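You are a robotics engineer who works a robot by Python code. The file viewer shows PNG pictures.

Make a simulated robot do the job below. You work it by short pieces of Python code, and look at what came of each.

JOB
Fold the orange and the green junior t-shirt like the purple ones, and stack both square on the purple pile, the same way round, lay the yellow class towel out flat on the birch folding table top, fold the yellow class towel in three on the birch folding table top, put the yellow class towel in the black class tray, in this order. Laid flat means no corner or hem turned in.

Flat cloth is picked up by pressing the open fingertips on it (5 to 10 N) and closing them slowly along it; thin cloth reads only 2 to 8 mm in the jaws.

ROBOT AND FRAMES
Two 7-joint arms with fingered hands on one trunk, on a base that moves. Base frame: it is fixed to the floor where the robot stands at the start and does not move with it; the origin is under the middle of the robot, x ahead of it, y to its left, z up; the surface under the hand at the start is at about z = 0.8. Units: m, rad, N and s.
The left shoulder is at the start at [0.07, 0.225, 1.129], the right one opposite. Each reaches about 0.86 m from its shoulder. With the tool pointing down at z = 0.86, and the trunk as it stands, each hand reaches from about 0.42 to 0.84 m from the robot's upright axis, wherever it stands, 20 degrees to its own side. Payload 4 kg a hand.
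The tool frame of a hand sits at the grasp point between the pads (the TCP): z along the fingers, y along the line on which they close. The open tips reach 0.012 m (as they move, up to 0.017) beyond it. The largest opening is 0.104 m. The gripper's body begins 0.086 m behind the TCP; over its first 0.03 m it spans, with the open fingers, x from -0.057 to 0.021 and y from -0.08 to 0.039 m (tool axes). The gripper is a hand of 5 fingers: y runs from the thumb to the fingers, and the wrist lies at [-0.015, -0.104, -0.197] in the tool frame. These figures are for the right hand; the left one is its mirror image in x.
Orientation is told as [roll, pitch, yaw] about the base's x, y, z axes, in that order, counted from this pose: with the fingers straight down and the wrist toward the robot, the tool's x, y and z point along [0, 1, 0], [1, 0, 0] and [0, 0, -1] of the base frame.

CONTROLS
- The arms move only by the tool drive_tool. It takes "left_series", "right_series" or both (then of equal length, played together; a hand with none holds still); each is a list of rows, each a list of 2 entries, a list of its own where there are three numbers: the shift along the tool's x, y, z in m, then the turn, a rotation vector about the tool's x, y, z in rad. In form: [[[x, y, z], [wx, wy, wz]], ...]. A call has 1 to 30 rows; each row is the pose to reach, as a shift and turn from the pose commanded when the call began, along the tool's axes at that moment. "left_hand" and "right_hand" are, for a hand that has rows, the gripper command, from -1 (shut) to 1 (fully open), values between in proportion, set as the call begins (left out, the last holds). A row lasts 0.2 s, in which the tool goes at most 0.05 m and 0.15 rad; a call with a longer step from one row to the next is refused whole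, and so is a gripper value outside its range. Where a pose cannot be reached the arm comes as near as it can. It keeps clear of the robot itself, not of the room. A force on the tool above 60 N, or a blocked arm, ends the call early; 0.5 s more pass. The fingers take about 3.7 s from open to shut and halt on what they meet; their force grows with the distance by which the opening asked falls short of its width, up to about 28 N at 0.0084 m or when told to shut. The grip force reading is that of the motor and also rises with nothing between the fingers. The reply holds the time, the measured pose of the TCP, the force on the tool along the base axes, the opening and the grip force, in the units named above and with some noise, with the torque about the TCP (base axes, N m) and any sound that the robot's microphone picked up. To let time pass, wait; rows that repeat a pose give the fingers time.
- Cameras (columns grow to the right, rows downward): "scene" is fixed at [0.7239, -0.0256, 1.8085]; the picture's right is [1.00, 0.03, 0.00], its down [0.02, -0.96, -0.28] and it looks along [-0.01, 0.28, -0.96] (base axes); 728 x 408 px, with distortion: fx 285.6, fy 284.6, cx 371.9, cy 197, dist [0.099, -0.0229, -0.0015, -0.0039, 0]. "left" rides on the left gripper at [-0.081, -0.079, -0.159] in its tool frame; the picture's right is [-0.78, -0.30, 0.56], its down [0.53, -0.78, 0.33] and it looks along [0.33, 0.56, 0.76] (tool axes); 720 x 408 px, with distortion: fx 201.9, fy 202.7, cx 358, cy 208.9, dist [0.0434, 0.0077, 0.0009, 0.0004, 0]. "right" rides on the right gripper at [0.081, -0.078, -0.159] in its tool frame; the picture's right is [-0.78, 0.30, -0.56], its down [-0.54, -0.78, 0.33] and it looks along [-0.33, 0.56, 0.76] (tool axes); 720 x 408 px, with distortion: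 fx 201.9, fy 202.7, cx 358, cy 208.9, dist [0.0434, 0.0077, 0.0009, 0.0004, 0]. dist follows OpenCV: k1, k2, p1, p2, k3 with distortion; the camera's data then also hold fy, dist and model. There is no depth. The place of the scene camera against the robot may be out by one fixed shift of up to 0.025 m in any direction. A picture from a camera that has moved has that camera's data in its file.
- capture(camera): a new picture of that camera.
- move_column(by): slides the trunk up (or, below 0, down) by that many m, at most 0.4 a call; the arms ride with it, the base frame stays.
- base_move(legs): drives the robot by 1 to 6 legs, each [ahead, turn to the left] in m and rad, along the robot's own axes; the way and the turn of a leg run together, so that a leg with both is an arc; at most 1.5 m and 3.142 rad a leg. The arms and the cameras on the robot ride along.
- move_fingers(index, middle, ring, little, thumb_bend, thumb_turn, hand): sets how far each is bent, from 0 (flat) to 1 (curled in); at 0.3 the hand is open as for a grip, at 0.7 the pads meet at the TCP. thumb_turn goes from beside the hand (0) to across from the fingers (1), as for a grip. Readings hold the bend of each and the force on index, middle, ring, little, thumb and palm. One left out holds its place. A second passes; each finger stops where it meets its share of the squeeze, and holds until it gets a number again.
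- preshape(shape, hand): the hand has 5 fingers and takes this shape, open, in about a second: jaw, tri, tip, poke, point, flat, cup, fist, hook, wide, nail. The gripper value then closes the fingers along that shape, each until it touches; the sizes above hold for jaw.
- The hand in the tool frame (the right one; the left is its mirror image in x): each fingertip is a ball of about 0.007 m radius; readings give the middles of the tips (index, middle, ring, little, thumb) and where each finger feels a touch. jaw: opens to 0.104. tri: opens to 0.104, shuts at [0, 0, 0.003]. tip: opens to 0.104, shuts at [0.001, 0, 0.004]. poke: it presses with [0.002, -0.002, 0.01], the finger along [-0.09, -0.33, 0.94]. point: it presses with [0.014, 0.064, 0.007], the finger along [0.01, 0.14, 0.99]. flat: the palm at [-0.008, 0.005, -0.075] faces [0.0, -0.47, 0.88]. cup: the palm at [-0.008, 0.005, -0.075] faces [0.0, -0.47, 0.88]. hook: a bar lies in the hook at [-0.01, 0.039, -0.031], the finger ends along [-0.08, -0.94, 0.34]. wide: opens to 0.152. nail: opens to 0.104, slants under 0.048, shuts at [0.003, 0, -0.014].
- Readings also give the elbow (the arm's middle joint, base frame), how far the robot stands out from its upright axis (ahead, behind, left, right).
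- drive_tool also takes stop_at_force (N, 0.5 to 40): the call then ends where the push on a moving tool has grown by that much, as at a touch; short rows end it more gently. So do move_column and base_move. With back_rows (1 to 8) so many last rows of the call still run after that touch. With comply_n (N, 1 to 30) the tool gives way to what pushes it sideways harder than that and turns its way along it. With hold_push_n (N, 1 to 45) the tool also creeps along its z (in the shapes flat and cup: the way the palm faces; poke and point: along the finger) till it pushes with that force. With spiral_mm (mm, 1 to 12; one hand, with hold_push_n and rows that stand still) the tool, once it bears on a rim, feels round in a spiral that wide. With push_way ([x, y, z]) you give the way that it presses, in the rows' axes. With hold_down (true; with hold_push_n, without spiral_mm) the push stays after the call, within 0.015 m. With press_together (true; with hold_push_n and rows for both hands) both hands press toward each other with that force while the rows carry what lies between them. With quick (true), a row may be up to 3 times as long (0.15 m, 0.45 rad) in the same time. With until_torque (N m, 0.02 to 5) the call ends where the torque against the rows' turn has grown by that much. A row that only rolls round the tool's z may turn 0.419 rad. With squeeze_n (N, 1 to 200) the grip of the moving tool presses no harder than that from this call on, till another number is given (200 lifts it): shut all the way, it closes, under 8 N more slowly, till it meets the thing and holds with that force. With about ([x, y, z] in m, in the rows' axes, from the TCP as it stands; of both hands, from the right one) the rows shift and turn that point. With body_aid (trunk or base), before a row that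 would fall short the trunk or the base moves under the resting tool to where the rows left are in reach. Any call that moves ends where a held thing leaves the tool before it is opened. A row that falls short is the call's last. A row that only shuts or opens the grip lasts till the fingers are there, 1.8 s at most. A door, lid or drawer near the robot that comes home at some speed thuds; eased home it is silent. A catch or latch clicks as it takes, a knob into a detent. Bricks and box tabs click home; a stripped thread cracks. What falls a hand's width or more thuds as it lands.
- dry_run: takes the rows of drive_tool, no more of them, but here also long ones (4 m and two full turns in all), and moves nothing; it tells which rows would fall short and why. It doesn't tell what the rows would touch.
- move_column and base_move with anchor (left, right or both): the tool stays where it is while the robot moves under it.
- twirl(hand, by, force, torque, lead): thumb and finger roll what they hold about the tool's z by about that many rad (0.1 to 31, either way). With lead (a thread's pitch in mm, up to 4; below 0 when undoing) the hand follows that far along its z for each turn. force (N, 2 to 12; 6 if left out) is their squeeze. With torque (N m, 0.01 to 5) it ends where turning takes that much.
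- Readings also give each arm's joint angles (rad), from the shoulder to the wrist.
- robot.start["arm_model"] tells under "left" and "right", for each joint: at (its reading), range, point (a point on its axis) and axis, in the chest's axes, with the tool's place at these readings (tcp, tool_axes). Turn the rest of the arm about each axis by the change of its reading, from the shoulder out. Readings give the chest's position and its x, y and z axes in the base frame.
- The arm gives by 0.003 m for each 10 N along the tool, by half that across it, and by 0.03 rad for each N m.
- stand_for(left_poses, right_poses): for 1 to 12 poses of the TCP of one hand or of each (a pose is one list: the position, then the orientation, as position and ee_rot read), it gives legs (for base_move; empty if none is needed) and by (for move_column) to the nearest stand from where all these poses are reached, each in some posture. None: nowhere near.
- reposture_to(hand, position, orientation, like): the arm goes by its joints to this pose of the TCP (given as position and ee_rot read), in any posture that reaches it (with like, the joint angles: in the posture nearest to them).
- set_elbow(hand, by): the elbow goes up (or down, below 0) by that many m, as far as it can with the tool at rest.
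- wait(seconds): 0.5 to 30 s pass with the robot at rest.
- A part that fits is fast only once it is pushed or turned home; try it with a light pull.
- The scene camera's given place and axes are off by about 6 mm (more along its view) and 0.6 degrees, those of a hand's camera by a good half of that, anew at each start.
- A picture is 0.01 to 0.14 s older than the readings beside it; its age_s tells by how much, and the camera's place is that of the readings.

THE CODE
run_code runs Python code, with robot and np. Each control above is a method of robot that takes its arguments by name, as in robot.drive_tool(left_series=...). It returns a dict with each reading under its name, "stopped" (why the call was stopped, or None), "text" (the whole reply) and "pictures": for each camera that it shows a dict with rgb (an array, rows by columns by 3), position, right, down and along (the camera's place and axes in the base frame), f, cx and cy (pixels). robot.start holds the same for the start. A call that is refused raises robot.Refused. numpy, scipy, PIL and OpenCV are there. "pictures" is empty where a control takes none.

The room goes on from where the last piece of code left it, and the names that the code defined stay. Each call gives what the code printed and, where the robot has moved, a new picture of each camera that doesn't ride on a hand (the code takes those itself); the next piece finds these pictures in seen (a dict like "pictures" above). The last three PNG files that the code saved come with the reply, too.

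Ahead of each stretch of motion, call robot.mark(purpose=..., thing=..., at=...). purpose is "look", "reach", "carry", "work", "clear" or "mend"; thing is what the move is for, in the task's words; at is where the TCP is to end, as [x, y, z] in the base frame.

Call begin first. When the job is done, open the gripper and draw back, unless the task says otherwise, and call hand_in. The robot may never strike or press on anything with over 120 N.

Request:
begin()

```text
The code runs in /workdir/runs/start0.
time_s: 0.0
left_position: [0.5026, 0.3241, 1.1085]
left_ee_rot: [0.0, 0.002, 0.002]
left_wrist_force: [0.0, 0.0, 0.0]
left_wrist_torque: [0.0, 0.0, 0.0]
left_finger_gap: 0.1037
left_finger_force: 0.1
left_shape: jaw
left_bend: [0.3, 0.3, 0.3, 0.3, 0.3, 0.97]
left_finger forces: [0.0, 0.0, 0.0, 0.0, 0.0, 0.0]
left_fingertips: [[-0.0064, 0.0571, 0.0032], [0.0105, 0.0583, 0.0042], [0.028, 0.06, -0.0002], [0.0433, 0.0567, -0.0186], [-0.0006, -0.059, 0.0021]]
left_joint angles: [1.464, 1.145, -0.834, 1.962, 1.316, -1.707, 0.689]
left_elbow: [0.22, 0.519, 1.126]
right_position: [0.5692, -0.0592, 1.0954]
right_ee_rot: [0.0, 0.0, -0.002]
right_wrist_force: [0.0, 0.0, 0.0]
right_wrist_torque: [0.0, 0.0, 0.0]
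right_finger_gap: 0.1037
right_finger_force: 0.0
right_shape: jaw
right_bend: [0.3, 0.3, 0.3, 0.3, 0.3, 0.97]
right_finger forces: [0.0, 0.0, 0.0, 0.0, 0.1, 0.0]
right_fingertips: [[0.0068, 0.0584, 0.0027], [-0.011, 0.0589, 0.004], [-0.0286, 0.0588, 0.0002], [-0.0432, 0.0565, -0.019], [-0.0005, -0.0588, 0.0028]]
right_joint angles: [1.665, 0.422, -1.178, 1.698, -2.054, 1.759, -2.012]
right_elbow: [0.376, -0.344, 1.166]
trunk travel left (down, up): [-0.624, 0.316]
robot x, y, heading: [0.0016, -0.0035, 0.0]
stands out: [0.64, 0.27, 0.6, 0.42]
chest position: [0.0002, 0.0001, 1.1288]
chest axes: [[1.0, 0.0, -0.0002], [0.0, 1.0, -0.0001], [0.0002, 0.0001, 1.0]]
at 0 s; pictures: scene
```

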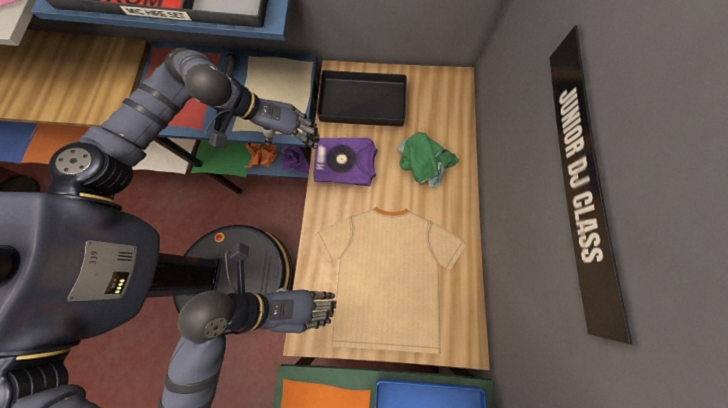

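```python
from PIL import Image
import cv2, json
print(robot.start.keys())
def save(p,name,scale=1,crop=None):
    im=Image.fromarray(p['rgb'])
    if crop: im=im.crop(crop)
    if scale!=1: im=im.resize((int(im.width*scale),int(im.height*scale)),Image.LANCZOS)
    im.save(name)
for c in ['scene','left','right']:
    r=robot.capture(camera=c)
    p=r['pictures'][c]
    print(c,{k:v for k,v in p.items() if k!='rgb'})
    save(p,c+'.png',2)
print(r['text'])
print(robot.start['arm_model'])
```

```text
dict_keys(['stopped', 'text', 'time_s', 'left_position', 'left_ee_rot', 'left_wrist_force', 'left_wrist_torque', 'left_finger_gap', 'left_finger_force', 'left_shape', 'left_bend', 'left_finger forces', 'left_fingertips', 'left_joint angles', 'left_elbow', 'right_position', 'right_ee_rot', 'right_wrist_force', 'right_wrist_torque', 'right_finger_gap', 'right_finger_force', 'right_shape', 'right_bend', 'right_finger forces', 'right_fingertips', 'right_joint angles', 'right_elbow', 'trunk travel left (down, up)', 'robot x, y, heading', 'stands out', 'chest position', 'chest axes', 'pictures', 'arm_model'])
scene {'position': array([ 0.7239, -0.0256,  1.8085]), 'right': array([0.9997, 0.0252, 0.    ]), 'down': array([ 0.0242, -0.9588, -0.283 ]), 'along': array([-0.0071,  0.283 , -0.9591]), 'f': 285.6, 'cx': 371.9, 'cy': 197.0, 'fy': 284.6, 'dist': array([ 0.099 , -0.0229, -0.0015, -0.0039,  0.    ]), 'model': 'radial', 'age_s': 0.112}
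left {'position': array([0.4238, 0.2423, 1.2677]), 'right': array([-0.2952, -0.7767, -0.5565]), 'down': array([-0.7784,  0.5332, -0.3313]), 'along': array([ 0.554 ,  0.3354, -0.7619]), 'f': 201.9, 'cx': 358.0, 'cy': 208.9, 'fy': 202.7, 'dist': array([0.0434, 0.0077, 0.0009, 0.0004, 0.    ]), 'model': 'radial', 'age_s': 0.038}
right {'position': array([0.4904, 0.0225, 1.2538]), 'right': array([ 0.2959, -0.7769,  0.5558]), 'down': array([-0.7777, -0.5337, -0.3321]), 'along': array([ 0.5546, -0.3339, -0.7621]), 'f': 201.9, 'cx': 358.0, 'cy': 208.9, 'fy': 202.7, 'dist': array([0.0434, 0.0077, 0.0009, 0.0004, 0.    ]), 'model': 'radial', 'age_s': 0.051}
taken
{'left': {'at': [1.46433, 1.14494, -0.83479, 1.96088, 1.31563, -1.70676, 0.69028], 'range': [[-1.15192, 2.96706], [-0.40143, 2.56563], [-2.56563, 2.56563], [0.03491, 2.51327], [-2.86234, 2.86234], [-2.00713, 2.00713], [-3.00197, 3.00197]], 'point': [[0.0698, 0.1549, 0.0001], [0.0698, 0.2249, 0.0001], [0.1105, 0.315, -0.0042], [0.2202, 0.5193, -0.0024], [0.2861, 0.4713, 0.0577], [0.3979, 0.3386, 0.1773], [0.4309, 0.3387, 0.1334]], 'axis': [[0.0, -1.0, -0.0001], [0.106, -0.0001, 0.9944], [-0.4107, -0.9107, 0.0437], [0.5293, -0.2772, -0.8019], [-0.5304, 0.6296, -0.5677], [-0.5071, -0.7723, -0.3826], [-0.6012, -0.0011, 0.7991]], 'slides': [False, False, False, False, False, False, False], 'tcp': [0.5022, 0.3238, -0.02], 'tool_axes': [[-0.0021, 1.0, -0.0002], [1.0, 0.0021, -0.0008], [-0.0008, -0.0002, -1.0]]}, 'right': {'at': [1.66522, 0.42289, -1.17897, 1.69803, -2.05495, 1.75859, -2.01184], 'range': [[-1.15192, 2.96706], [-0.40143, 2.56563], [-2.56563, 2.56563], [0.03491, 2.51327], [-2.86234, 2.86234], [-2.00713, 2.00713], [-3.00197, 3.00197]], 'point': [[0.0698, -0.1551, 0.0001], [0.0698, -0.2251, 0.0], [0.1597, -0.2658, 0.0086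], [0.3762, -0.3437, 0.0368], [0.4173, -0.2616, 0.0794], [0.4644, -0.0744, 0.1641], [0.4975, -0.0745, 0.1202]], 'axis': [[0.0, -1.0, -0.0001], [0.0945, 0.0001, -0.9955], [0.9078, -0.4104, 0.0861], [-0.2434, -0.3484, 0.9052], [0.2235, 0.888, 0.4018], [-0.722, 0.4278, -0.5438], [0.6015, -0.0002, -0.7989]], 'slides': [False, False, False, False, False, False, False], 'tcp': [0.5688, -0.0594, -0.0331], 'tool_axes': [[0.001, 1.0, 0.0005], [1.0, -0.001, -0.0004], [-0.0004, 0.0005, -1.0]]}}
at 0 s; pictures: scene.png, left.png, right.png
```

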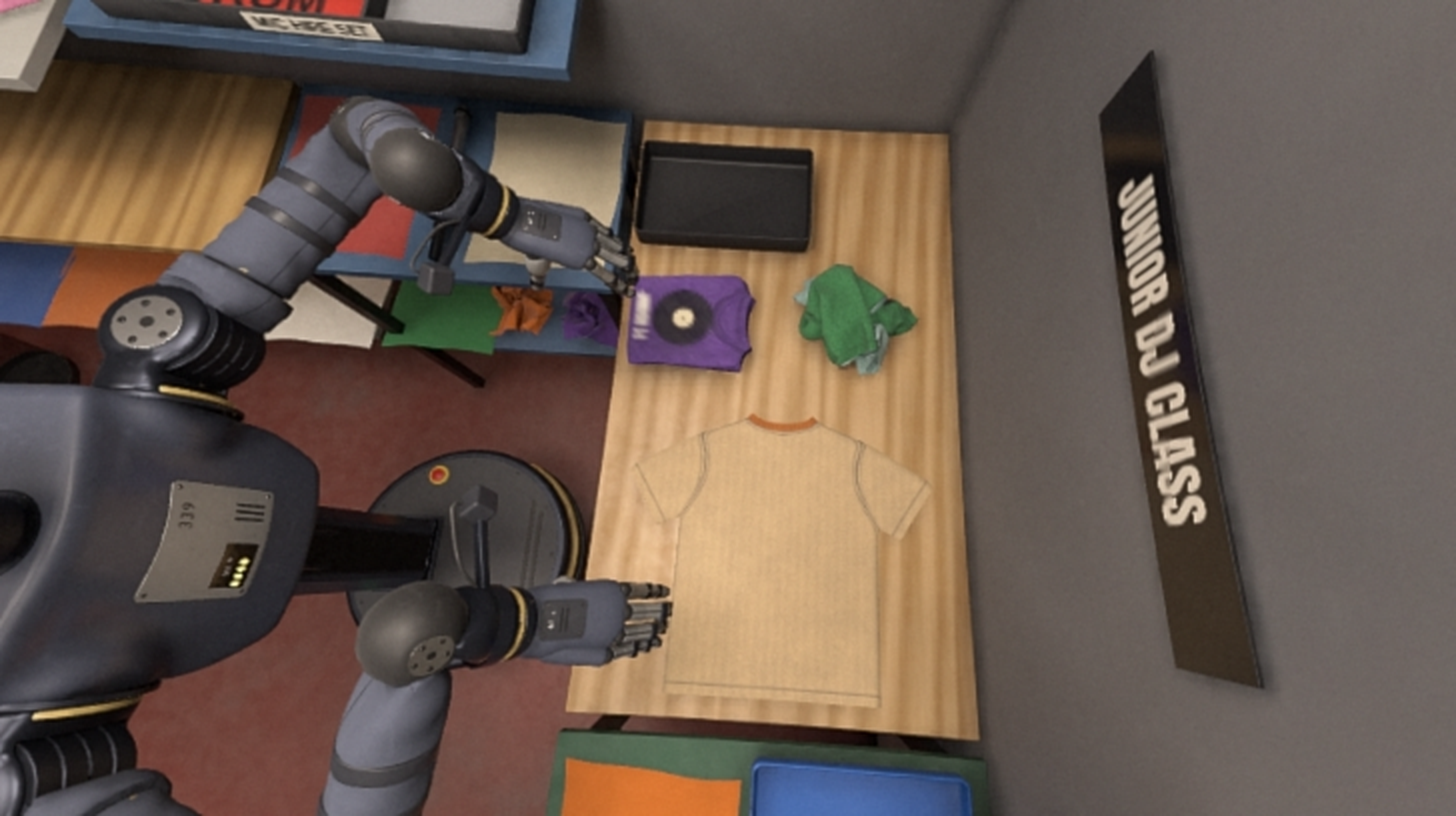

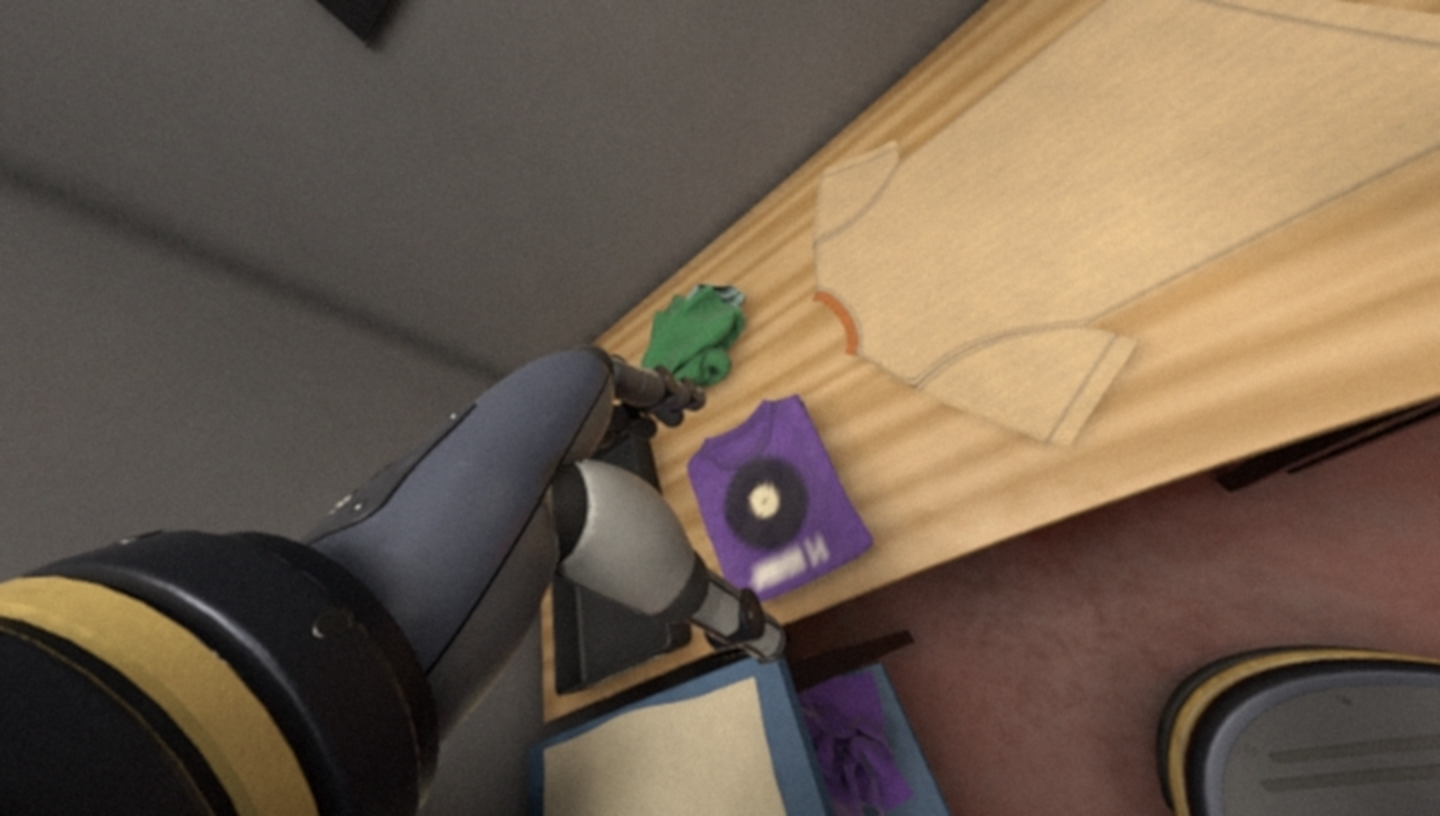

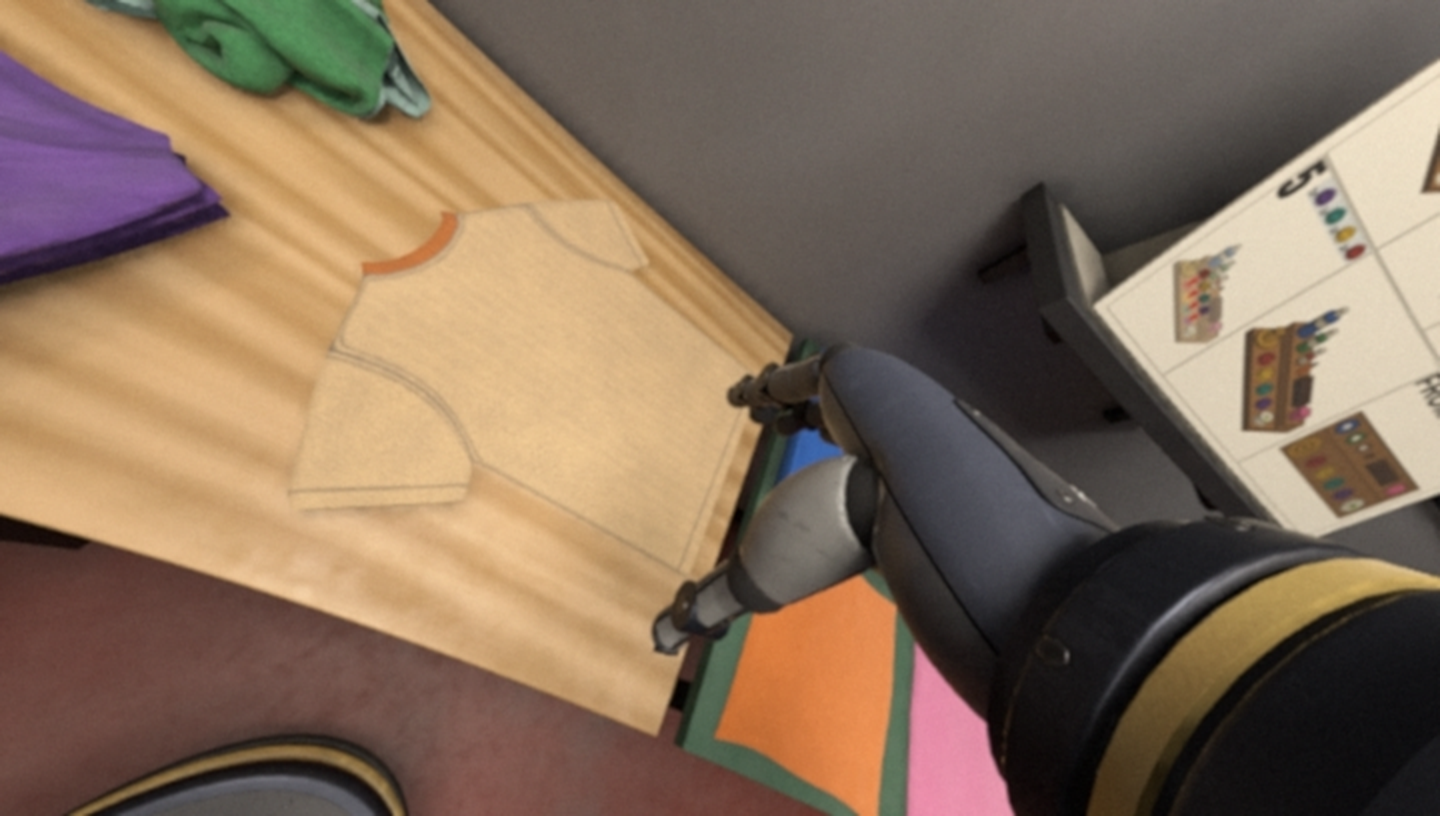

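```python
def KD(p):
    K=np.array([[p['f'],0,p['cx']],[0,p.get('fy',p['f']),p['cy']],[0,0,1]],float)
    return K,np.array(p.get('dist',np.zeros(5)),float)
def Rcam(p): return np.array([p['right'],p['down'],p['along']],float)
def proj(p,P):
    P=np.atleast_2d(np.array(P,float)); K,D=KD(p)
    Q=(P-p['position'])@Rcam(p).T
    z=Q[:,2].copy(); z[z<1e-3]=1e-3
    x=Q[:,0]/z;y=Q[:,1]/z;r2=x*x+y*y
    k1,k2,p1,p2,k3=D
    rad=1+k1*r2+k2*r2**2+k3*r2**3
    xd=x*rad+2*p1*x*y+p2*(r2+2*x*x); yd=y*rad+p1*(r2+2*y*y)+2*p2*x*y
    uv=np.stack([K[0,0]*xd+K[0,2],K[1,1]*yd+K[1,2]],1)
    uv[(Q[:,2]<0.02)|(r2>(2.6 if k2<0 else 9))]=-1000
    return uv
def ray(p,uv):
    K,D=KD(p)
    n=cv2.undistortPointsIter(np.array(uv,float).reshape(-1,1,2),K,D,None,None,(3,100,1e-9)).reshape(-1,2)
    d=np.c_[n,np.ones(len(n))]@Rcam(p)
    return d/np.linalg.norm(d,axis=1,keepdims=True)
def hit(p,uv,z):
    d=ray(p,uv); t=(z-p['position'][2])/d[:,2]
    return p['position']+d*t[:,None]
def tri(obs):
    A=np.zeros((3,3));b=np.zeros(3)
    for p,uv in obs:
        d=ray(p,uv)[0];M=np.eye(3)-np.outer(d,d);A+=M;b+=M@p['position']
    X=np.linalg.solve(A,b)
    return X,[np.round(proj(p,X)[0]-uv,1) for p,uv in obs]
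from PIL import ImageDraw
def ortho(p,z,xr,yr,res=0.001,grid=0.05,name=None,pts=None):
    # x to the right, y up
    xs=np.arange(xr[0],xr[1],res); ys=np.arange(yr[1],yr[0],-res)
    X,Y=np.meshgrid(xs,ys)
    uv=proj(p,np.c_[X.ravel(),Y.ravel(),np.full(X.size,z)])
    im=cv2.remap(p['rgb'],uv[:,0].reshape(X.shape).astype(np.float32),uv[:,1].reshape(X.shape).astype(np.float32),cv2.INTER_CUBIC)
    I=Image.fromarray(im)
    if grid:
        d=ImageDraw.Draw(I,'RGBA')
        for x in np.arange(np.ceil(xr[0]/grid-1e-6)*grid,xr[1],grid):
            u=(x-xr[0])/res; d.line([(u,0),(u,I.height)],fill=(0,255,255,60)); d.text((u+2,2),'%.2f'%x,fill=(255,255,255,255))
        for y in np.arange(np.ceil(yr[0]/grid-1e-6)*grid,yr[1],grid):
            v=(yr[1]-y)/res; d.line([(0,v),(I.width,v)],fill=(0,255,255,60)); d.text((2,v+1),'%.2f'%y,fill=(255,255,255,255))
        if pts is not None:
            for q in pts:
                u=(q[0]-xr[0])/res;v=(yr[1]-q[1])/res; d.ellipse([u-3,v-3,u+3,v+3],outline=(255,0,0,255))
    if name: I.save(name)
    return I
def cap(c): return robot.capture(camera=c)['pictures'][c]
def capavg(c,n=6):
    ps=[cap(c) for i in range(n)]
    p=dict(ps[-1]); p['rgb']=np.mean([q['rgb'] for q in ps],0).round().astype(np.uint8); return p
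S0=capavg('scene');L0=capavg('left');R0=capavg('right')
save(S0,'a.png',4,(130,0,490,230))
ortho(S0,0.8,(0.35,1.25),(-0.45,0.9),0.0012,name='b.png')
save(L0,'c.png',4,(250,120,520,408))
```

```text
at 0 s; pictures: a.png, b.png, c.png
```

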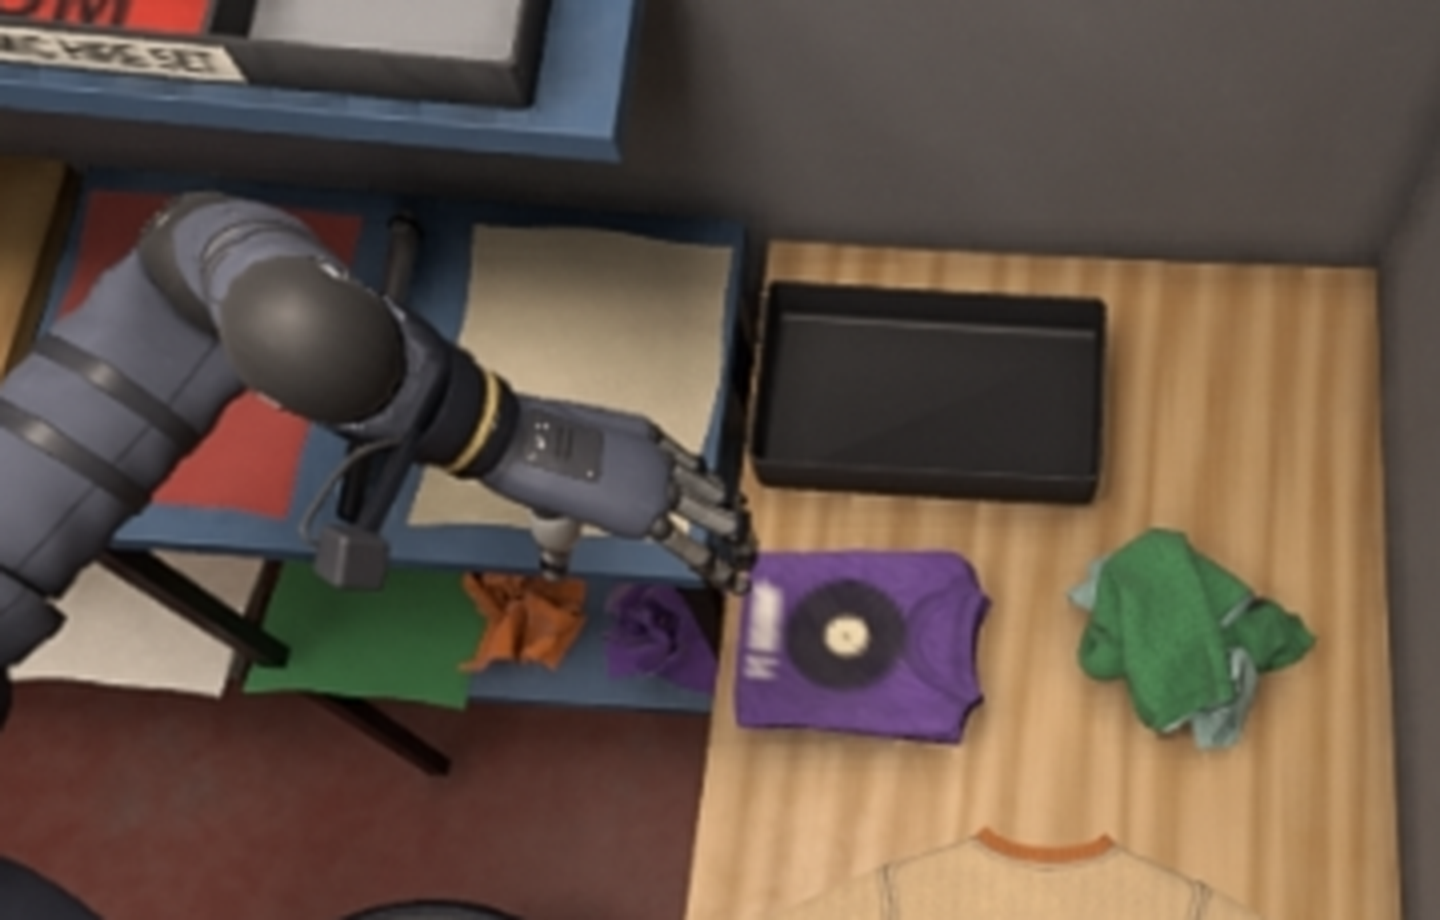

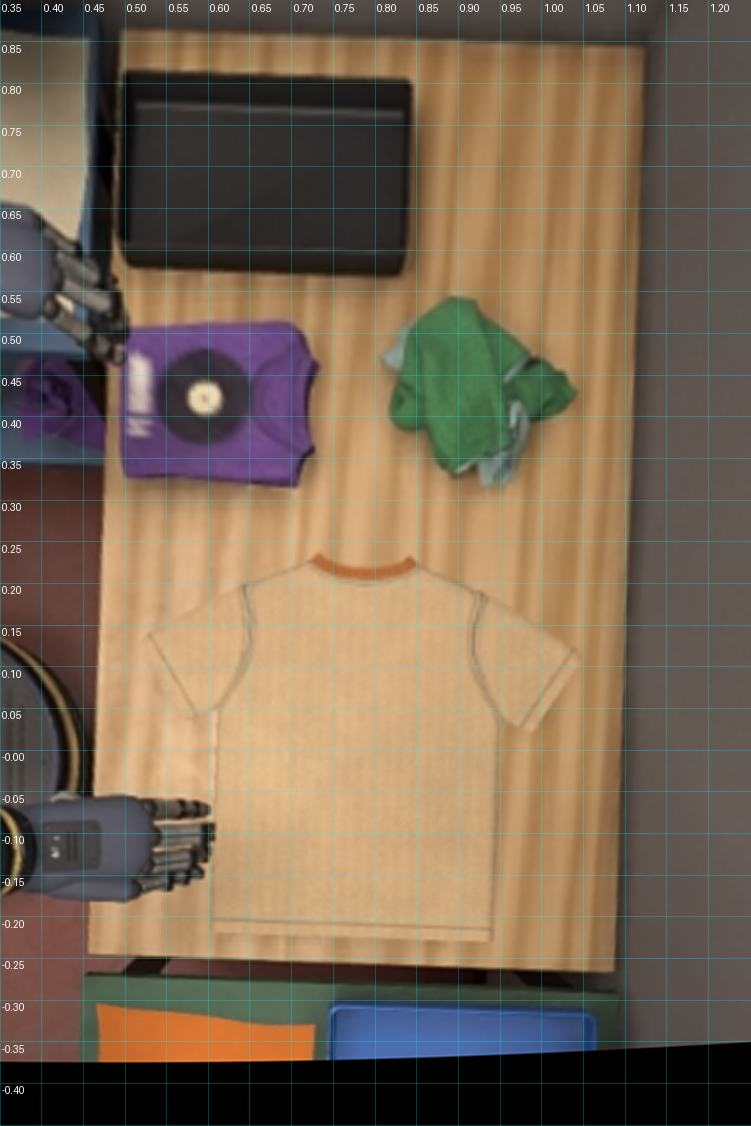

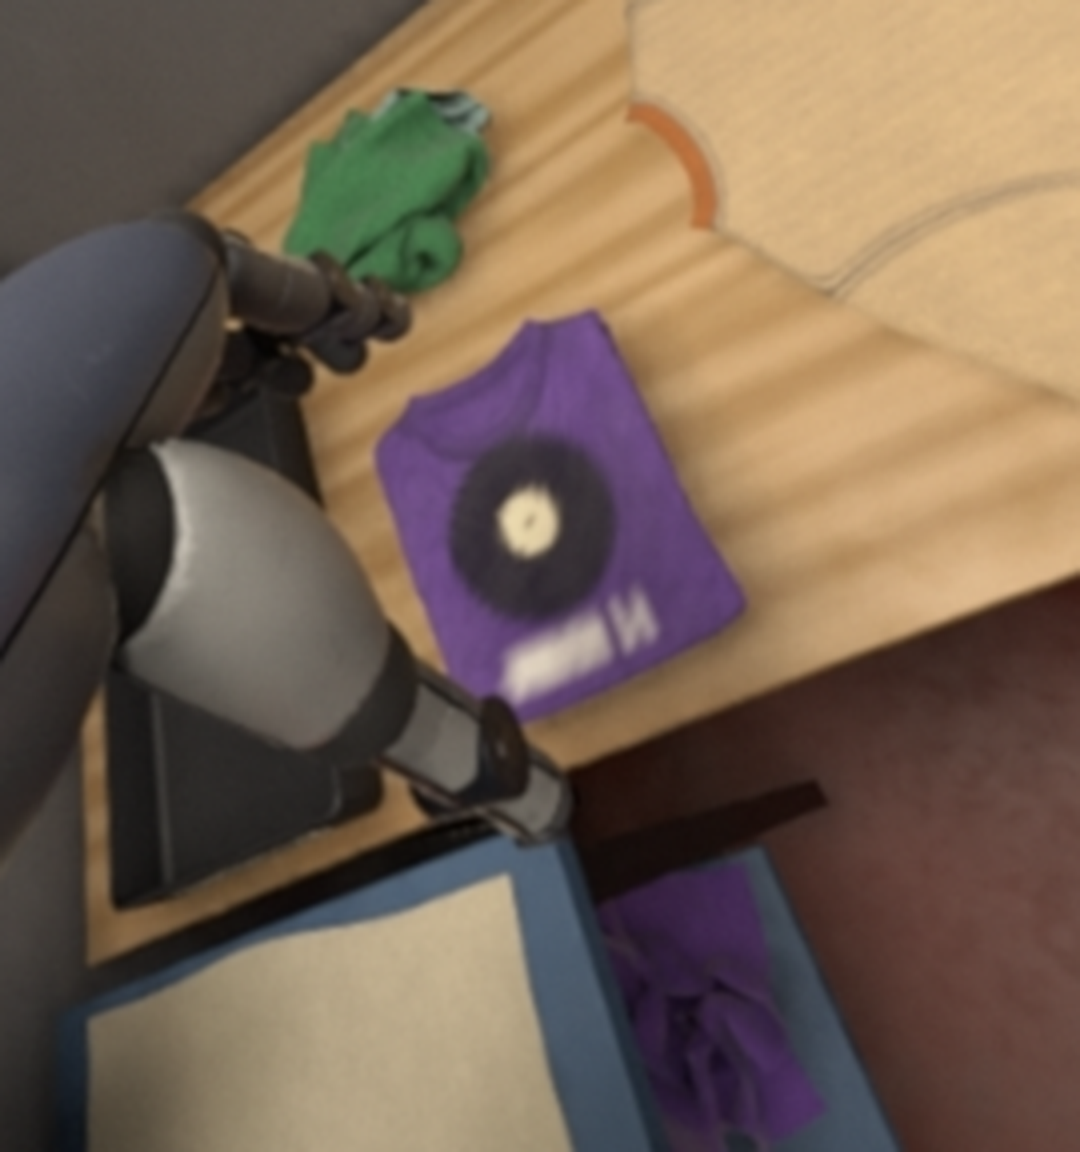

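```python
S0=capavg('scene',16);L0=capavg('left',16);R0=capavg('right',16)
a=Image.fromarray(S0['rgb']).crop((385,120,470,200)).resize((850,800),Image.BICUBIC)
b=Image.fromarray(L0['rgb']).crop((310,130,385,205)).resize((800,800),Image.BICUBIC)
I=Image.new('RGB',(1650,800));I.paste(a,(0,0));I.paste(b,(850,0));I.save('a.png')
save(R0,'b.png',6,(0,0,250,160))
save(S0,'c.png',4,(0,0,330,230))
```

```text
at 0 s; pictures: a.png, b.png, c.png
```

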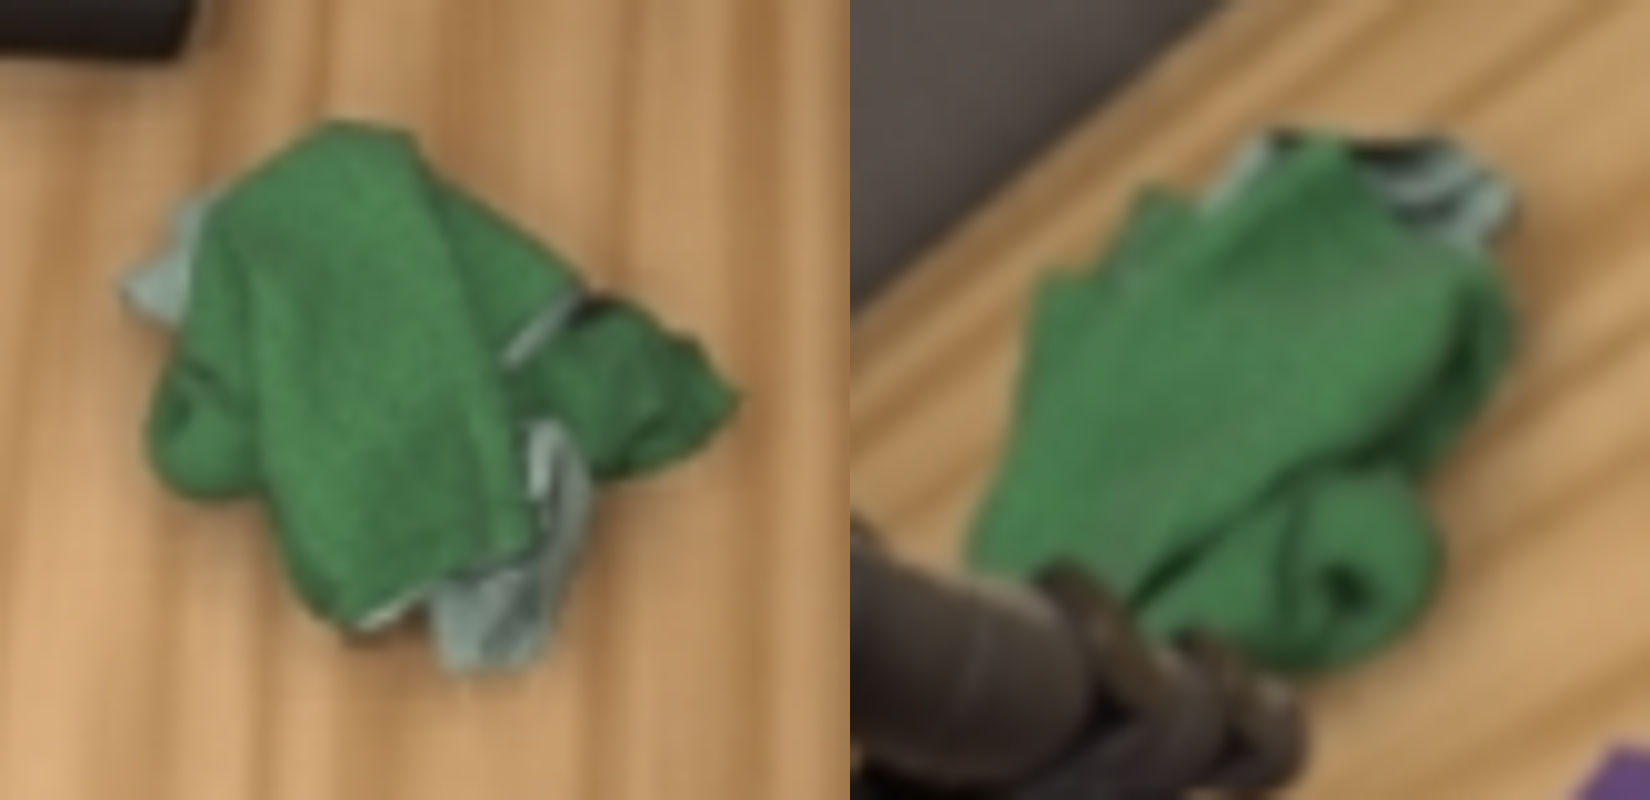

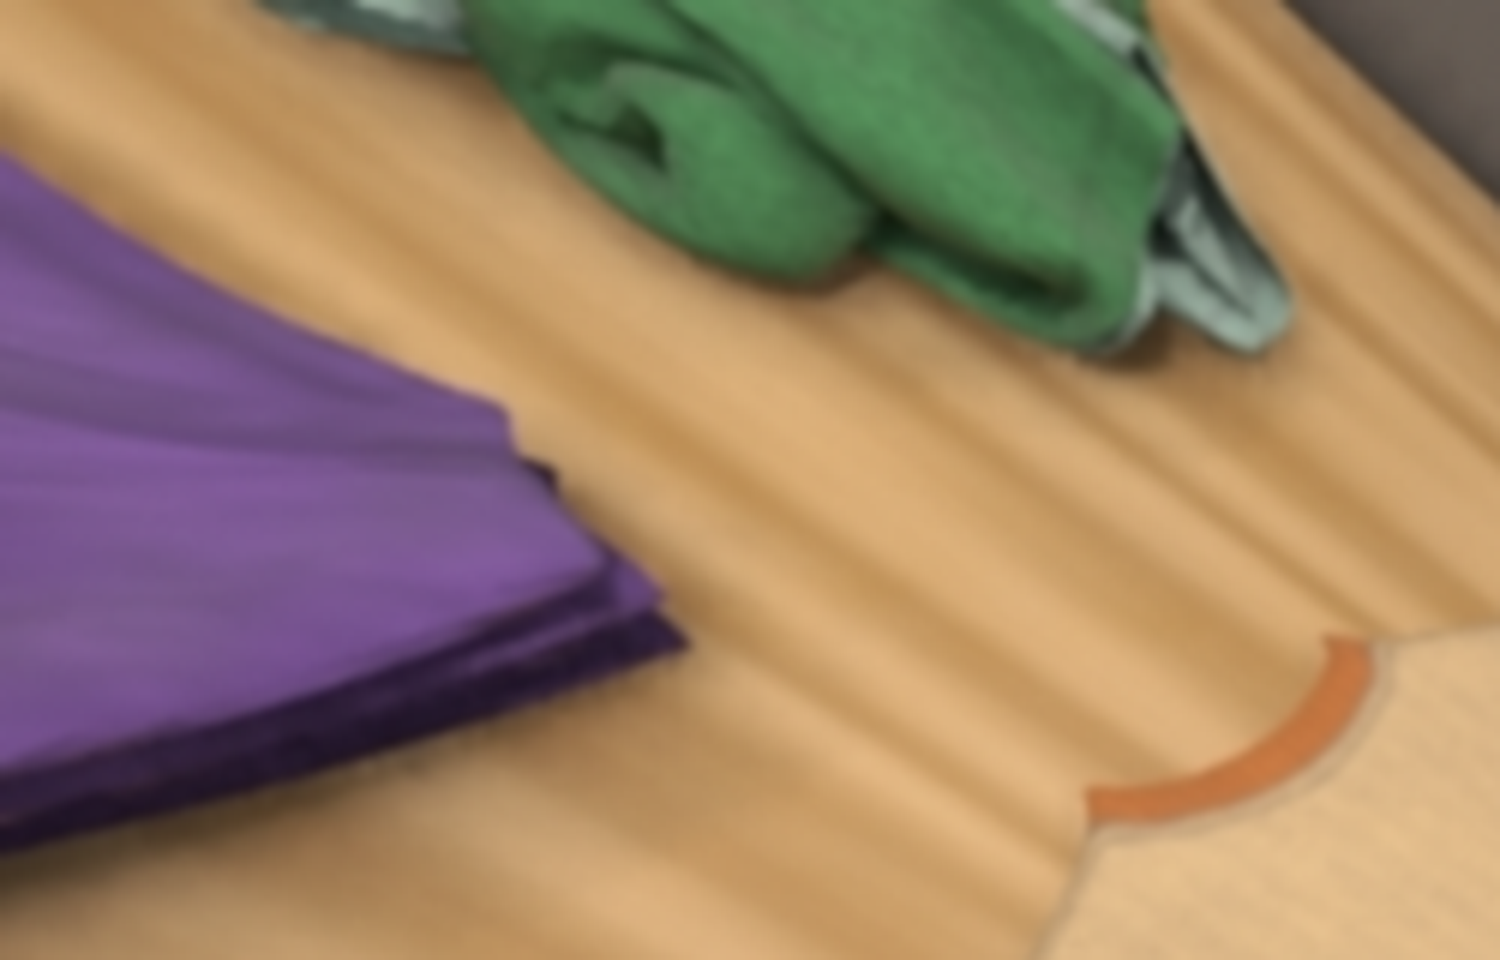

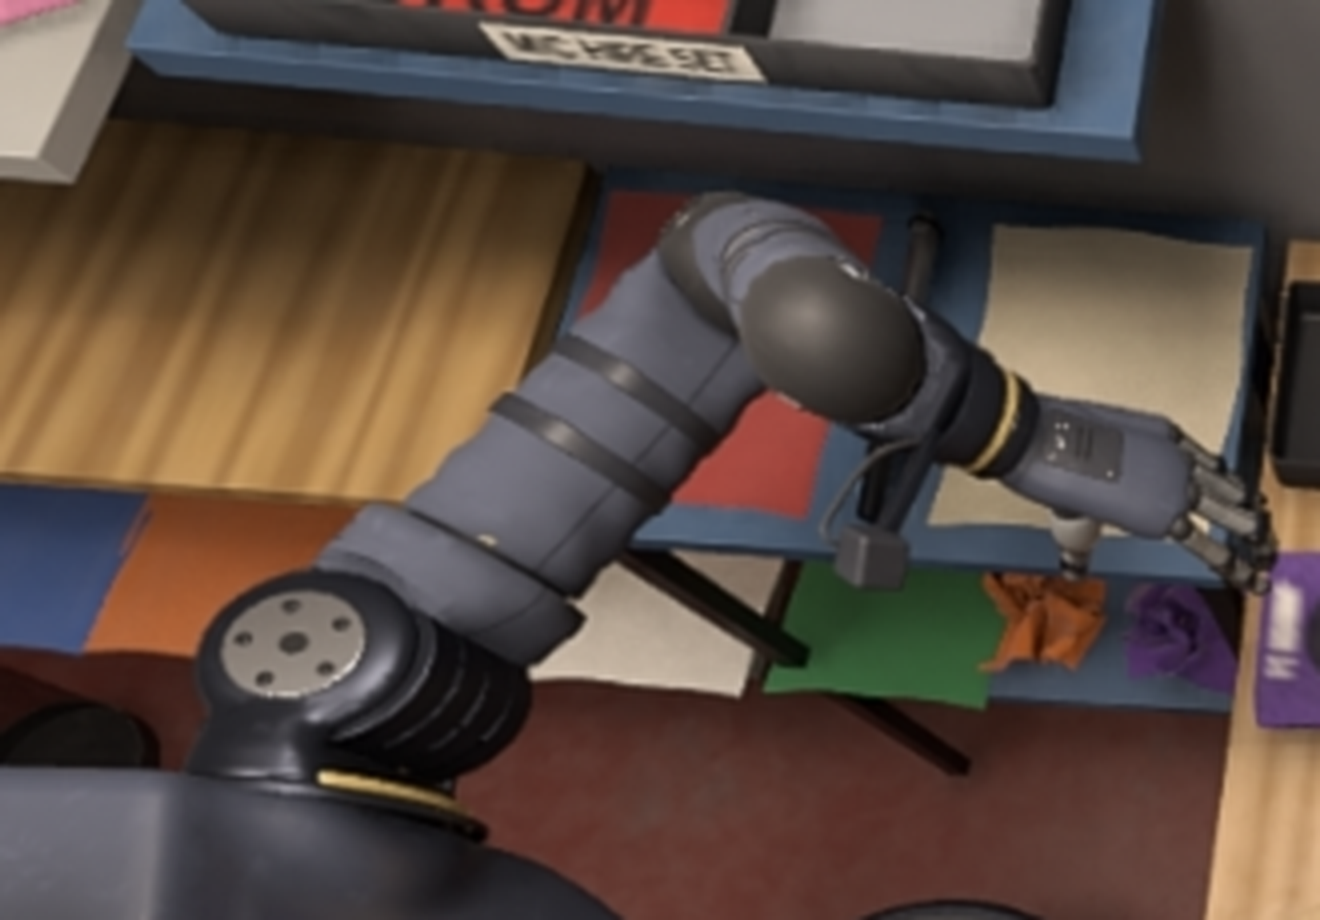

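```python
for p,n in [(S0,'a'),(L0,'b'),(R0,'c')]:
    ortho(p,0.8,(0.42,1.17),(-0.3,0.6),0.0008,name=n+'.png')
```

```text
at 0 s; pictures: a.png, b.png, c.png
```

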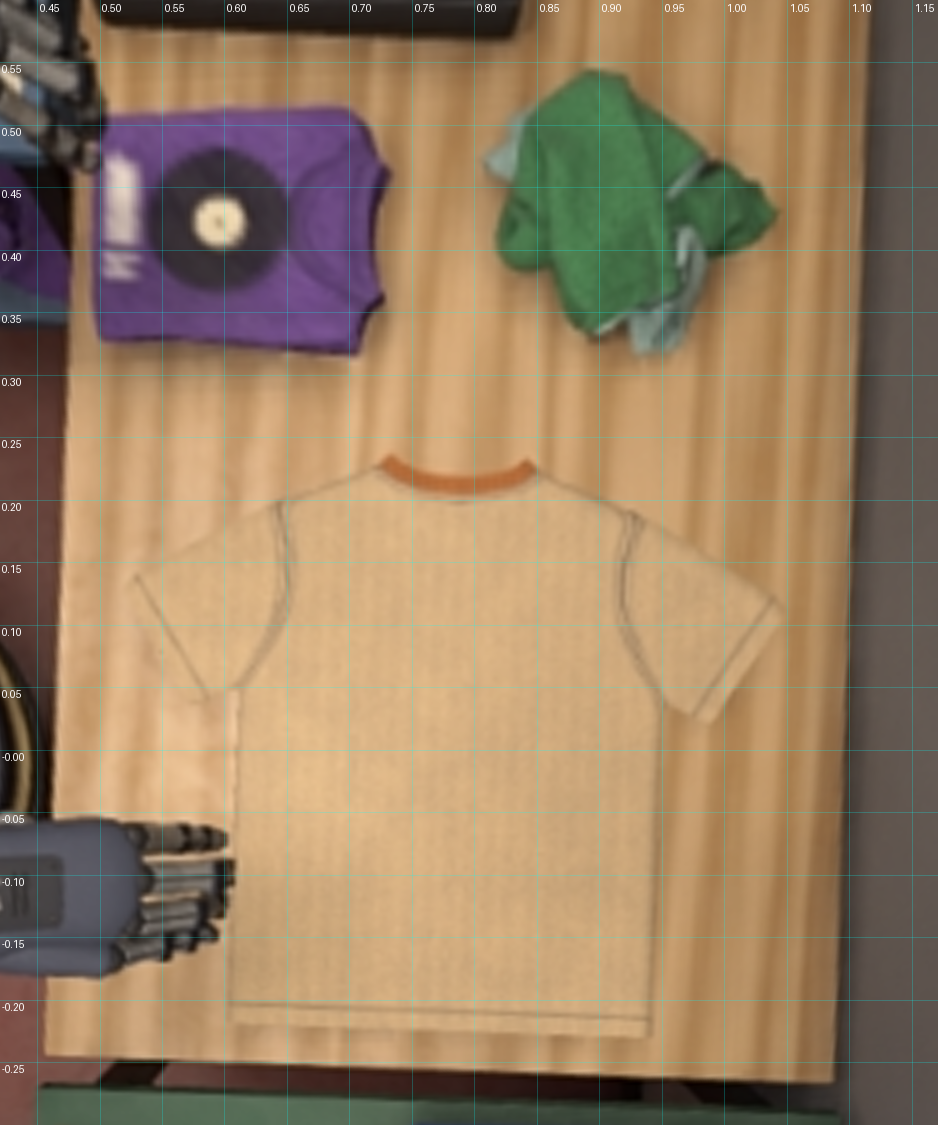

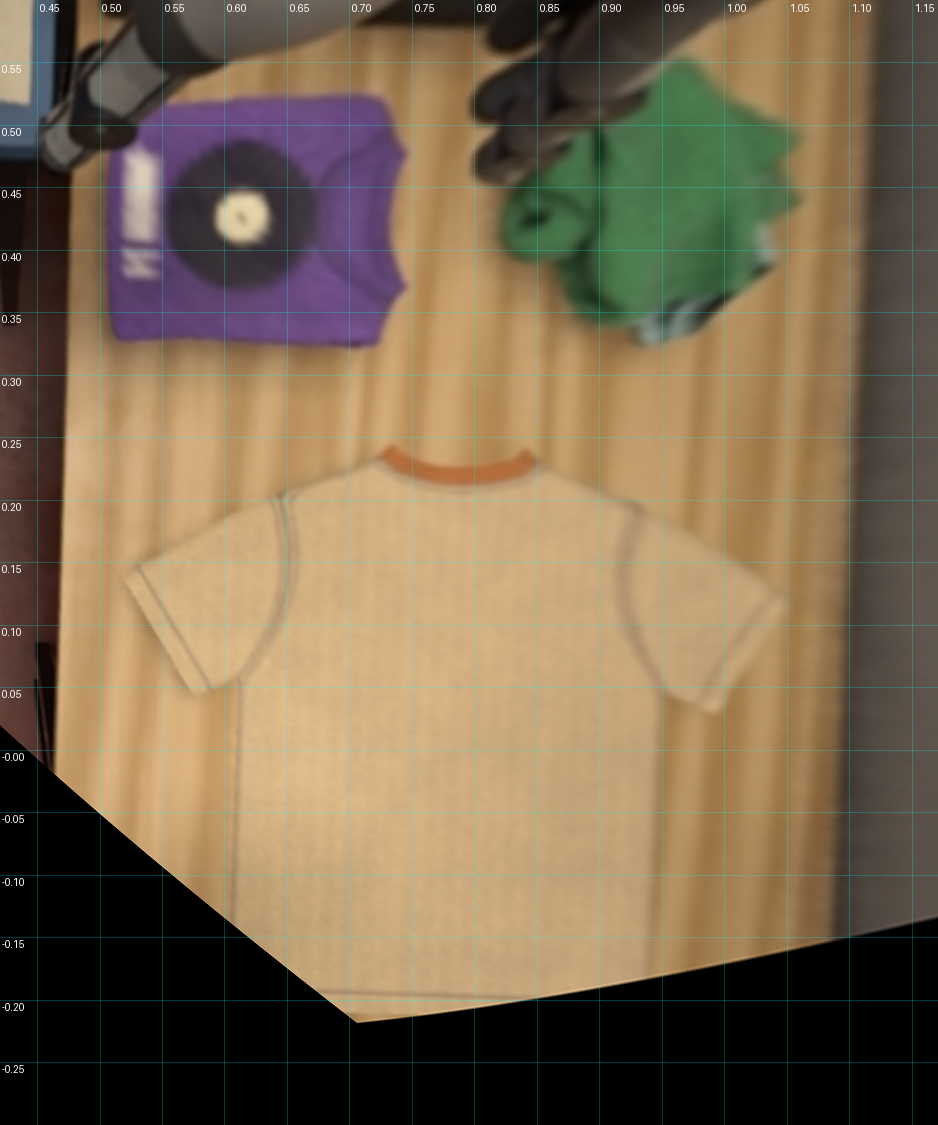

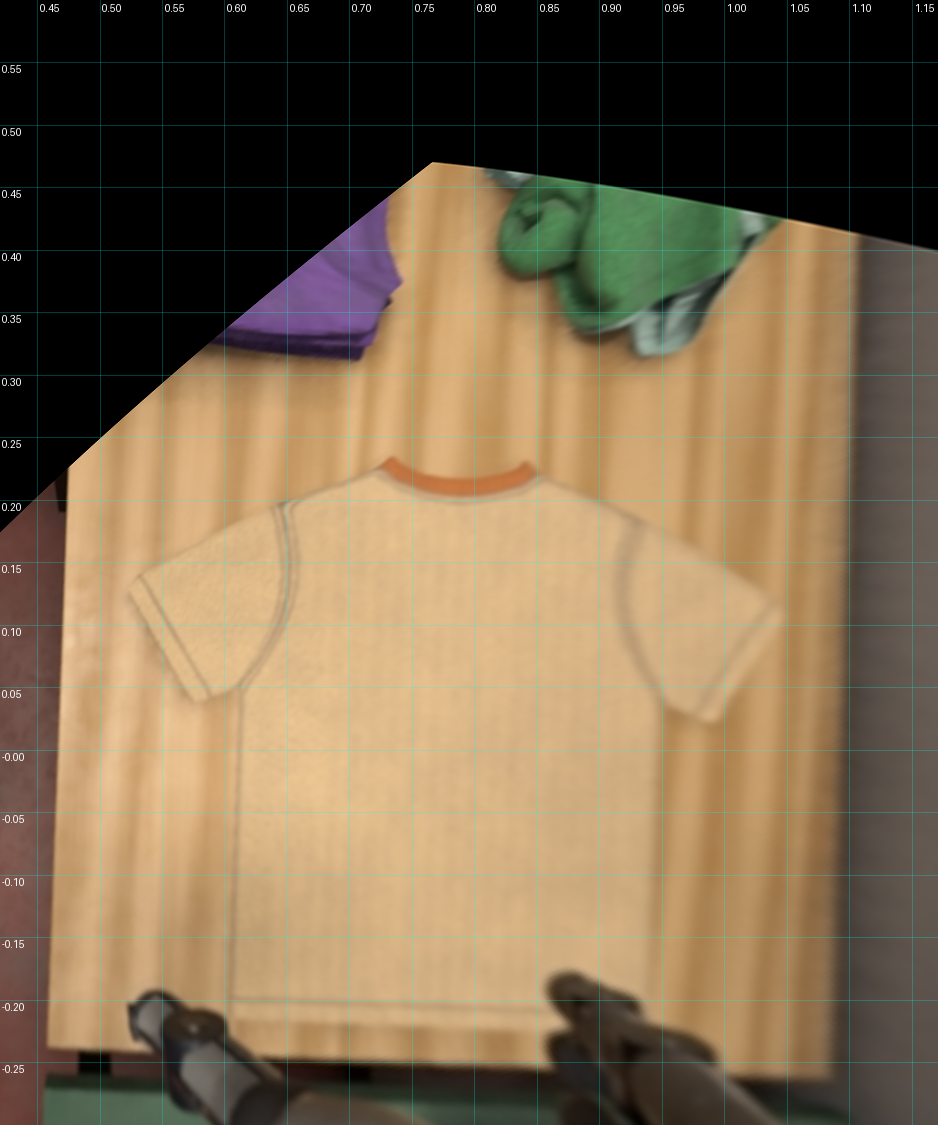

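```python
ims=[ortho(p,0.0,(-0.4,1.0),(-0.8,1.0),0.0025,grid=0.1) for p in (S0,L0,R0)]
I=Image.new('RGB',(sum(i.width for i in ims),ims[0].height))
x=0
for i in ims: I.paste(i,(x,0)); x+=i.width
I.save('a.png')
from scipy.spatial.transform import Rotation as Rot
R_DOWN=np.array([[0,1,0],[1,0,0],[0,0,-1.]]).T
def Rrpy(rpy): return Rot.from_euler('xyz',rpy).as_matrix()@R_DOWN
AM=robot.start['arm_model']
def fk(h,q):
    m=AM[h];R=np.eye(3);t=np.zeros(3);pts=[];axs=[]
    for i in range(7):
        a=np.array(m['axis'][i]);a/=np.linalg.norm(a);p=np.array(m['point'][i])
        pts.append(R@p+t);axs.append(R@a)
        Ri=Rot.from_rotvec(a*(q[i]-m['at'][i])).as_matrix()
        t=t+R@(p-Ri@p);R=R@Ri
    return R@np.array(m['tcp'])+t,R@np.array(m['tool_axes']).T,np.array(pts),np.array(axs)
for h in ['left','right']:
    p,R,pts,ax=fk(h,AM[h]['at']);print(h,p,np.round(pts,3),np.linalg.norm(pts[3]-pts[1]),np.linalg.norm(pts[5]-pts[3]),R.T@(pts[5]-p))
print(tri([(S0,proj(S0,[0.596,0.422,0.8])[0]),(L0,proj(L0,[0.614,0.427,0.8])[0])]))
r=robot.stand_for(left_poses=[[1.02,0.1,0.81,0,0,0],[0.55,0.1,0.81,0,0,0]],right_poses=[[0.93,-0.2,0.81,0,0,0],[0.62,-0.2,0.81,0,0,0]])
print(r)
```

```text
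left [ 0.5022  0.3238 -0.02  ] [[ 0.07   0.155  0.   ]
 [ 0.07   0.225  0.   ]
 [ 0.11   0.315 -0.004]
 [ 0.22   0.519 -0.002]
 [ 0.286  0.471  0.058]
 [ 0.398  0.339  0.177]
 [ 0.431  0.339  0.133]] 0.3306021324795108 0.31067969035648274 [ 0.01497957 -0.10442676 -0.19721952]
right [ 0.5688 -0.0594 -0.0331] [[ 0.07  -0.155  0.   ]
 [ 0.07  -0.225  0.   ]
 [ 0.16  -0.266  0.009]
 [ 0.376 -0.344  0.037]
 [ 0.417 -0.262  0.079]
 [ 0.464 -0.074  0.164]
 [ 0.498 -0.074  0.12 ]] 0.3306072594484277 0.3106557902244862 [-0.0150058  -0.10446388 -0.19716574]
(array([0.60019787, 0.41112171, 0.83210715]), [array([ 0.1, -0.8]), array([ 1.2, -0.3])])
{'stopped': None, 'text': 'legs: [[0.0, 0.321], [0.4743, 0.0], [0.0, -0.321]]\nby: 0.1', 'legs': [[0.0, 0.321], [0.4743, 0.0], [0.0, -0.321]], 'by': 0.1, 'pictures': {}}
at 0 s; pictures: scene, a.png
```

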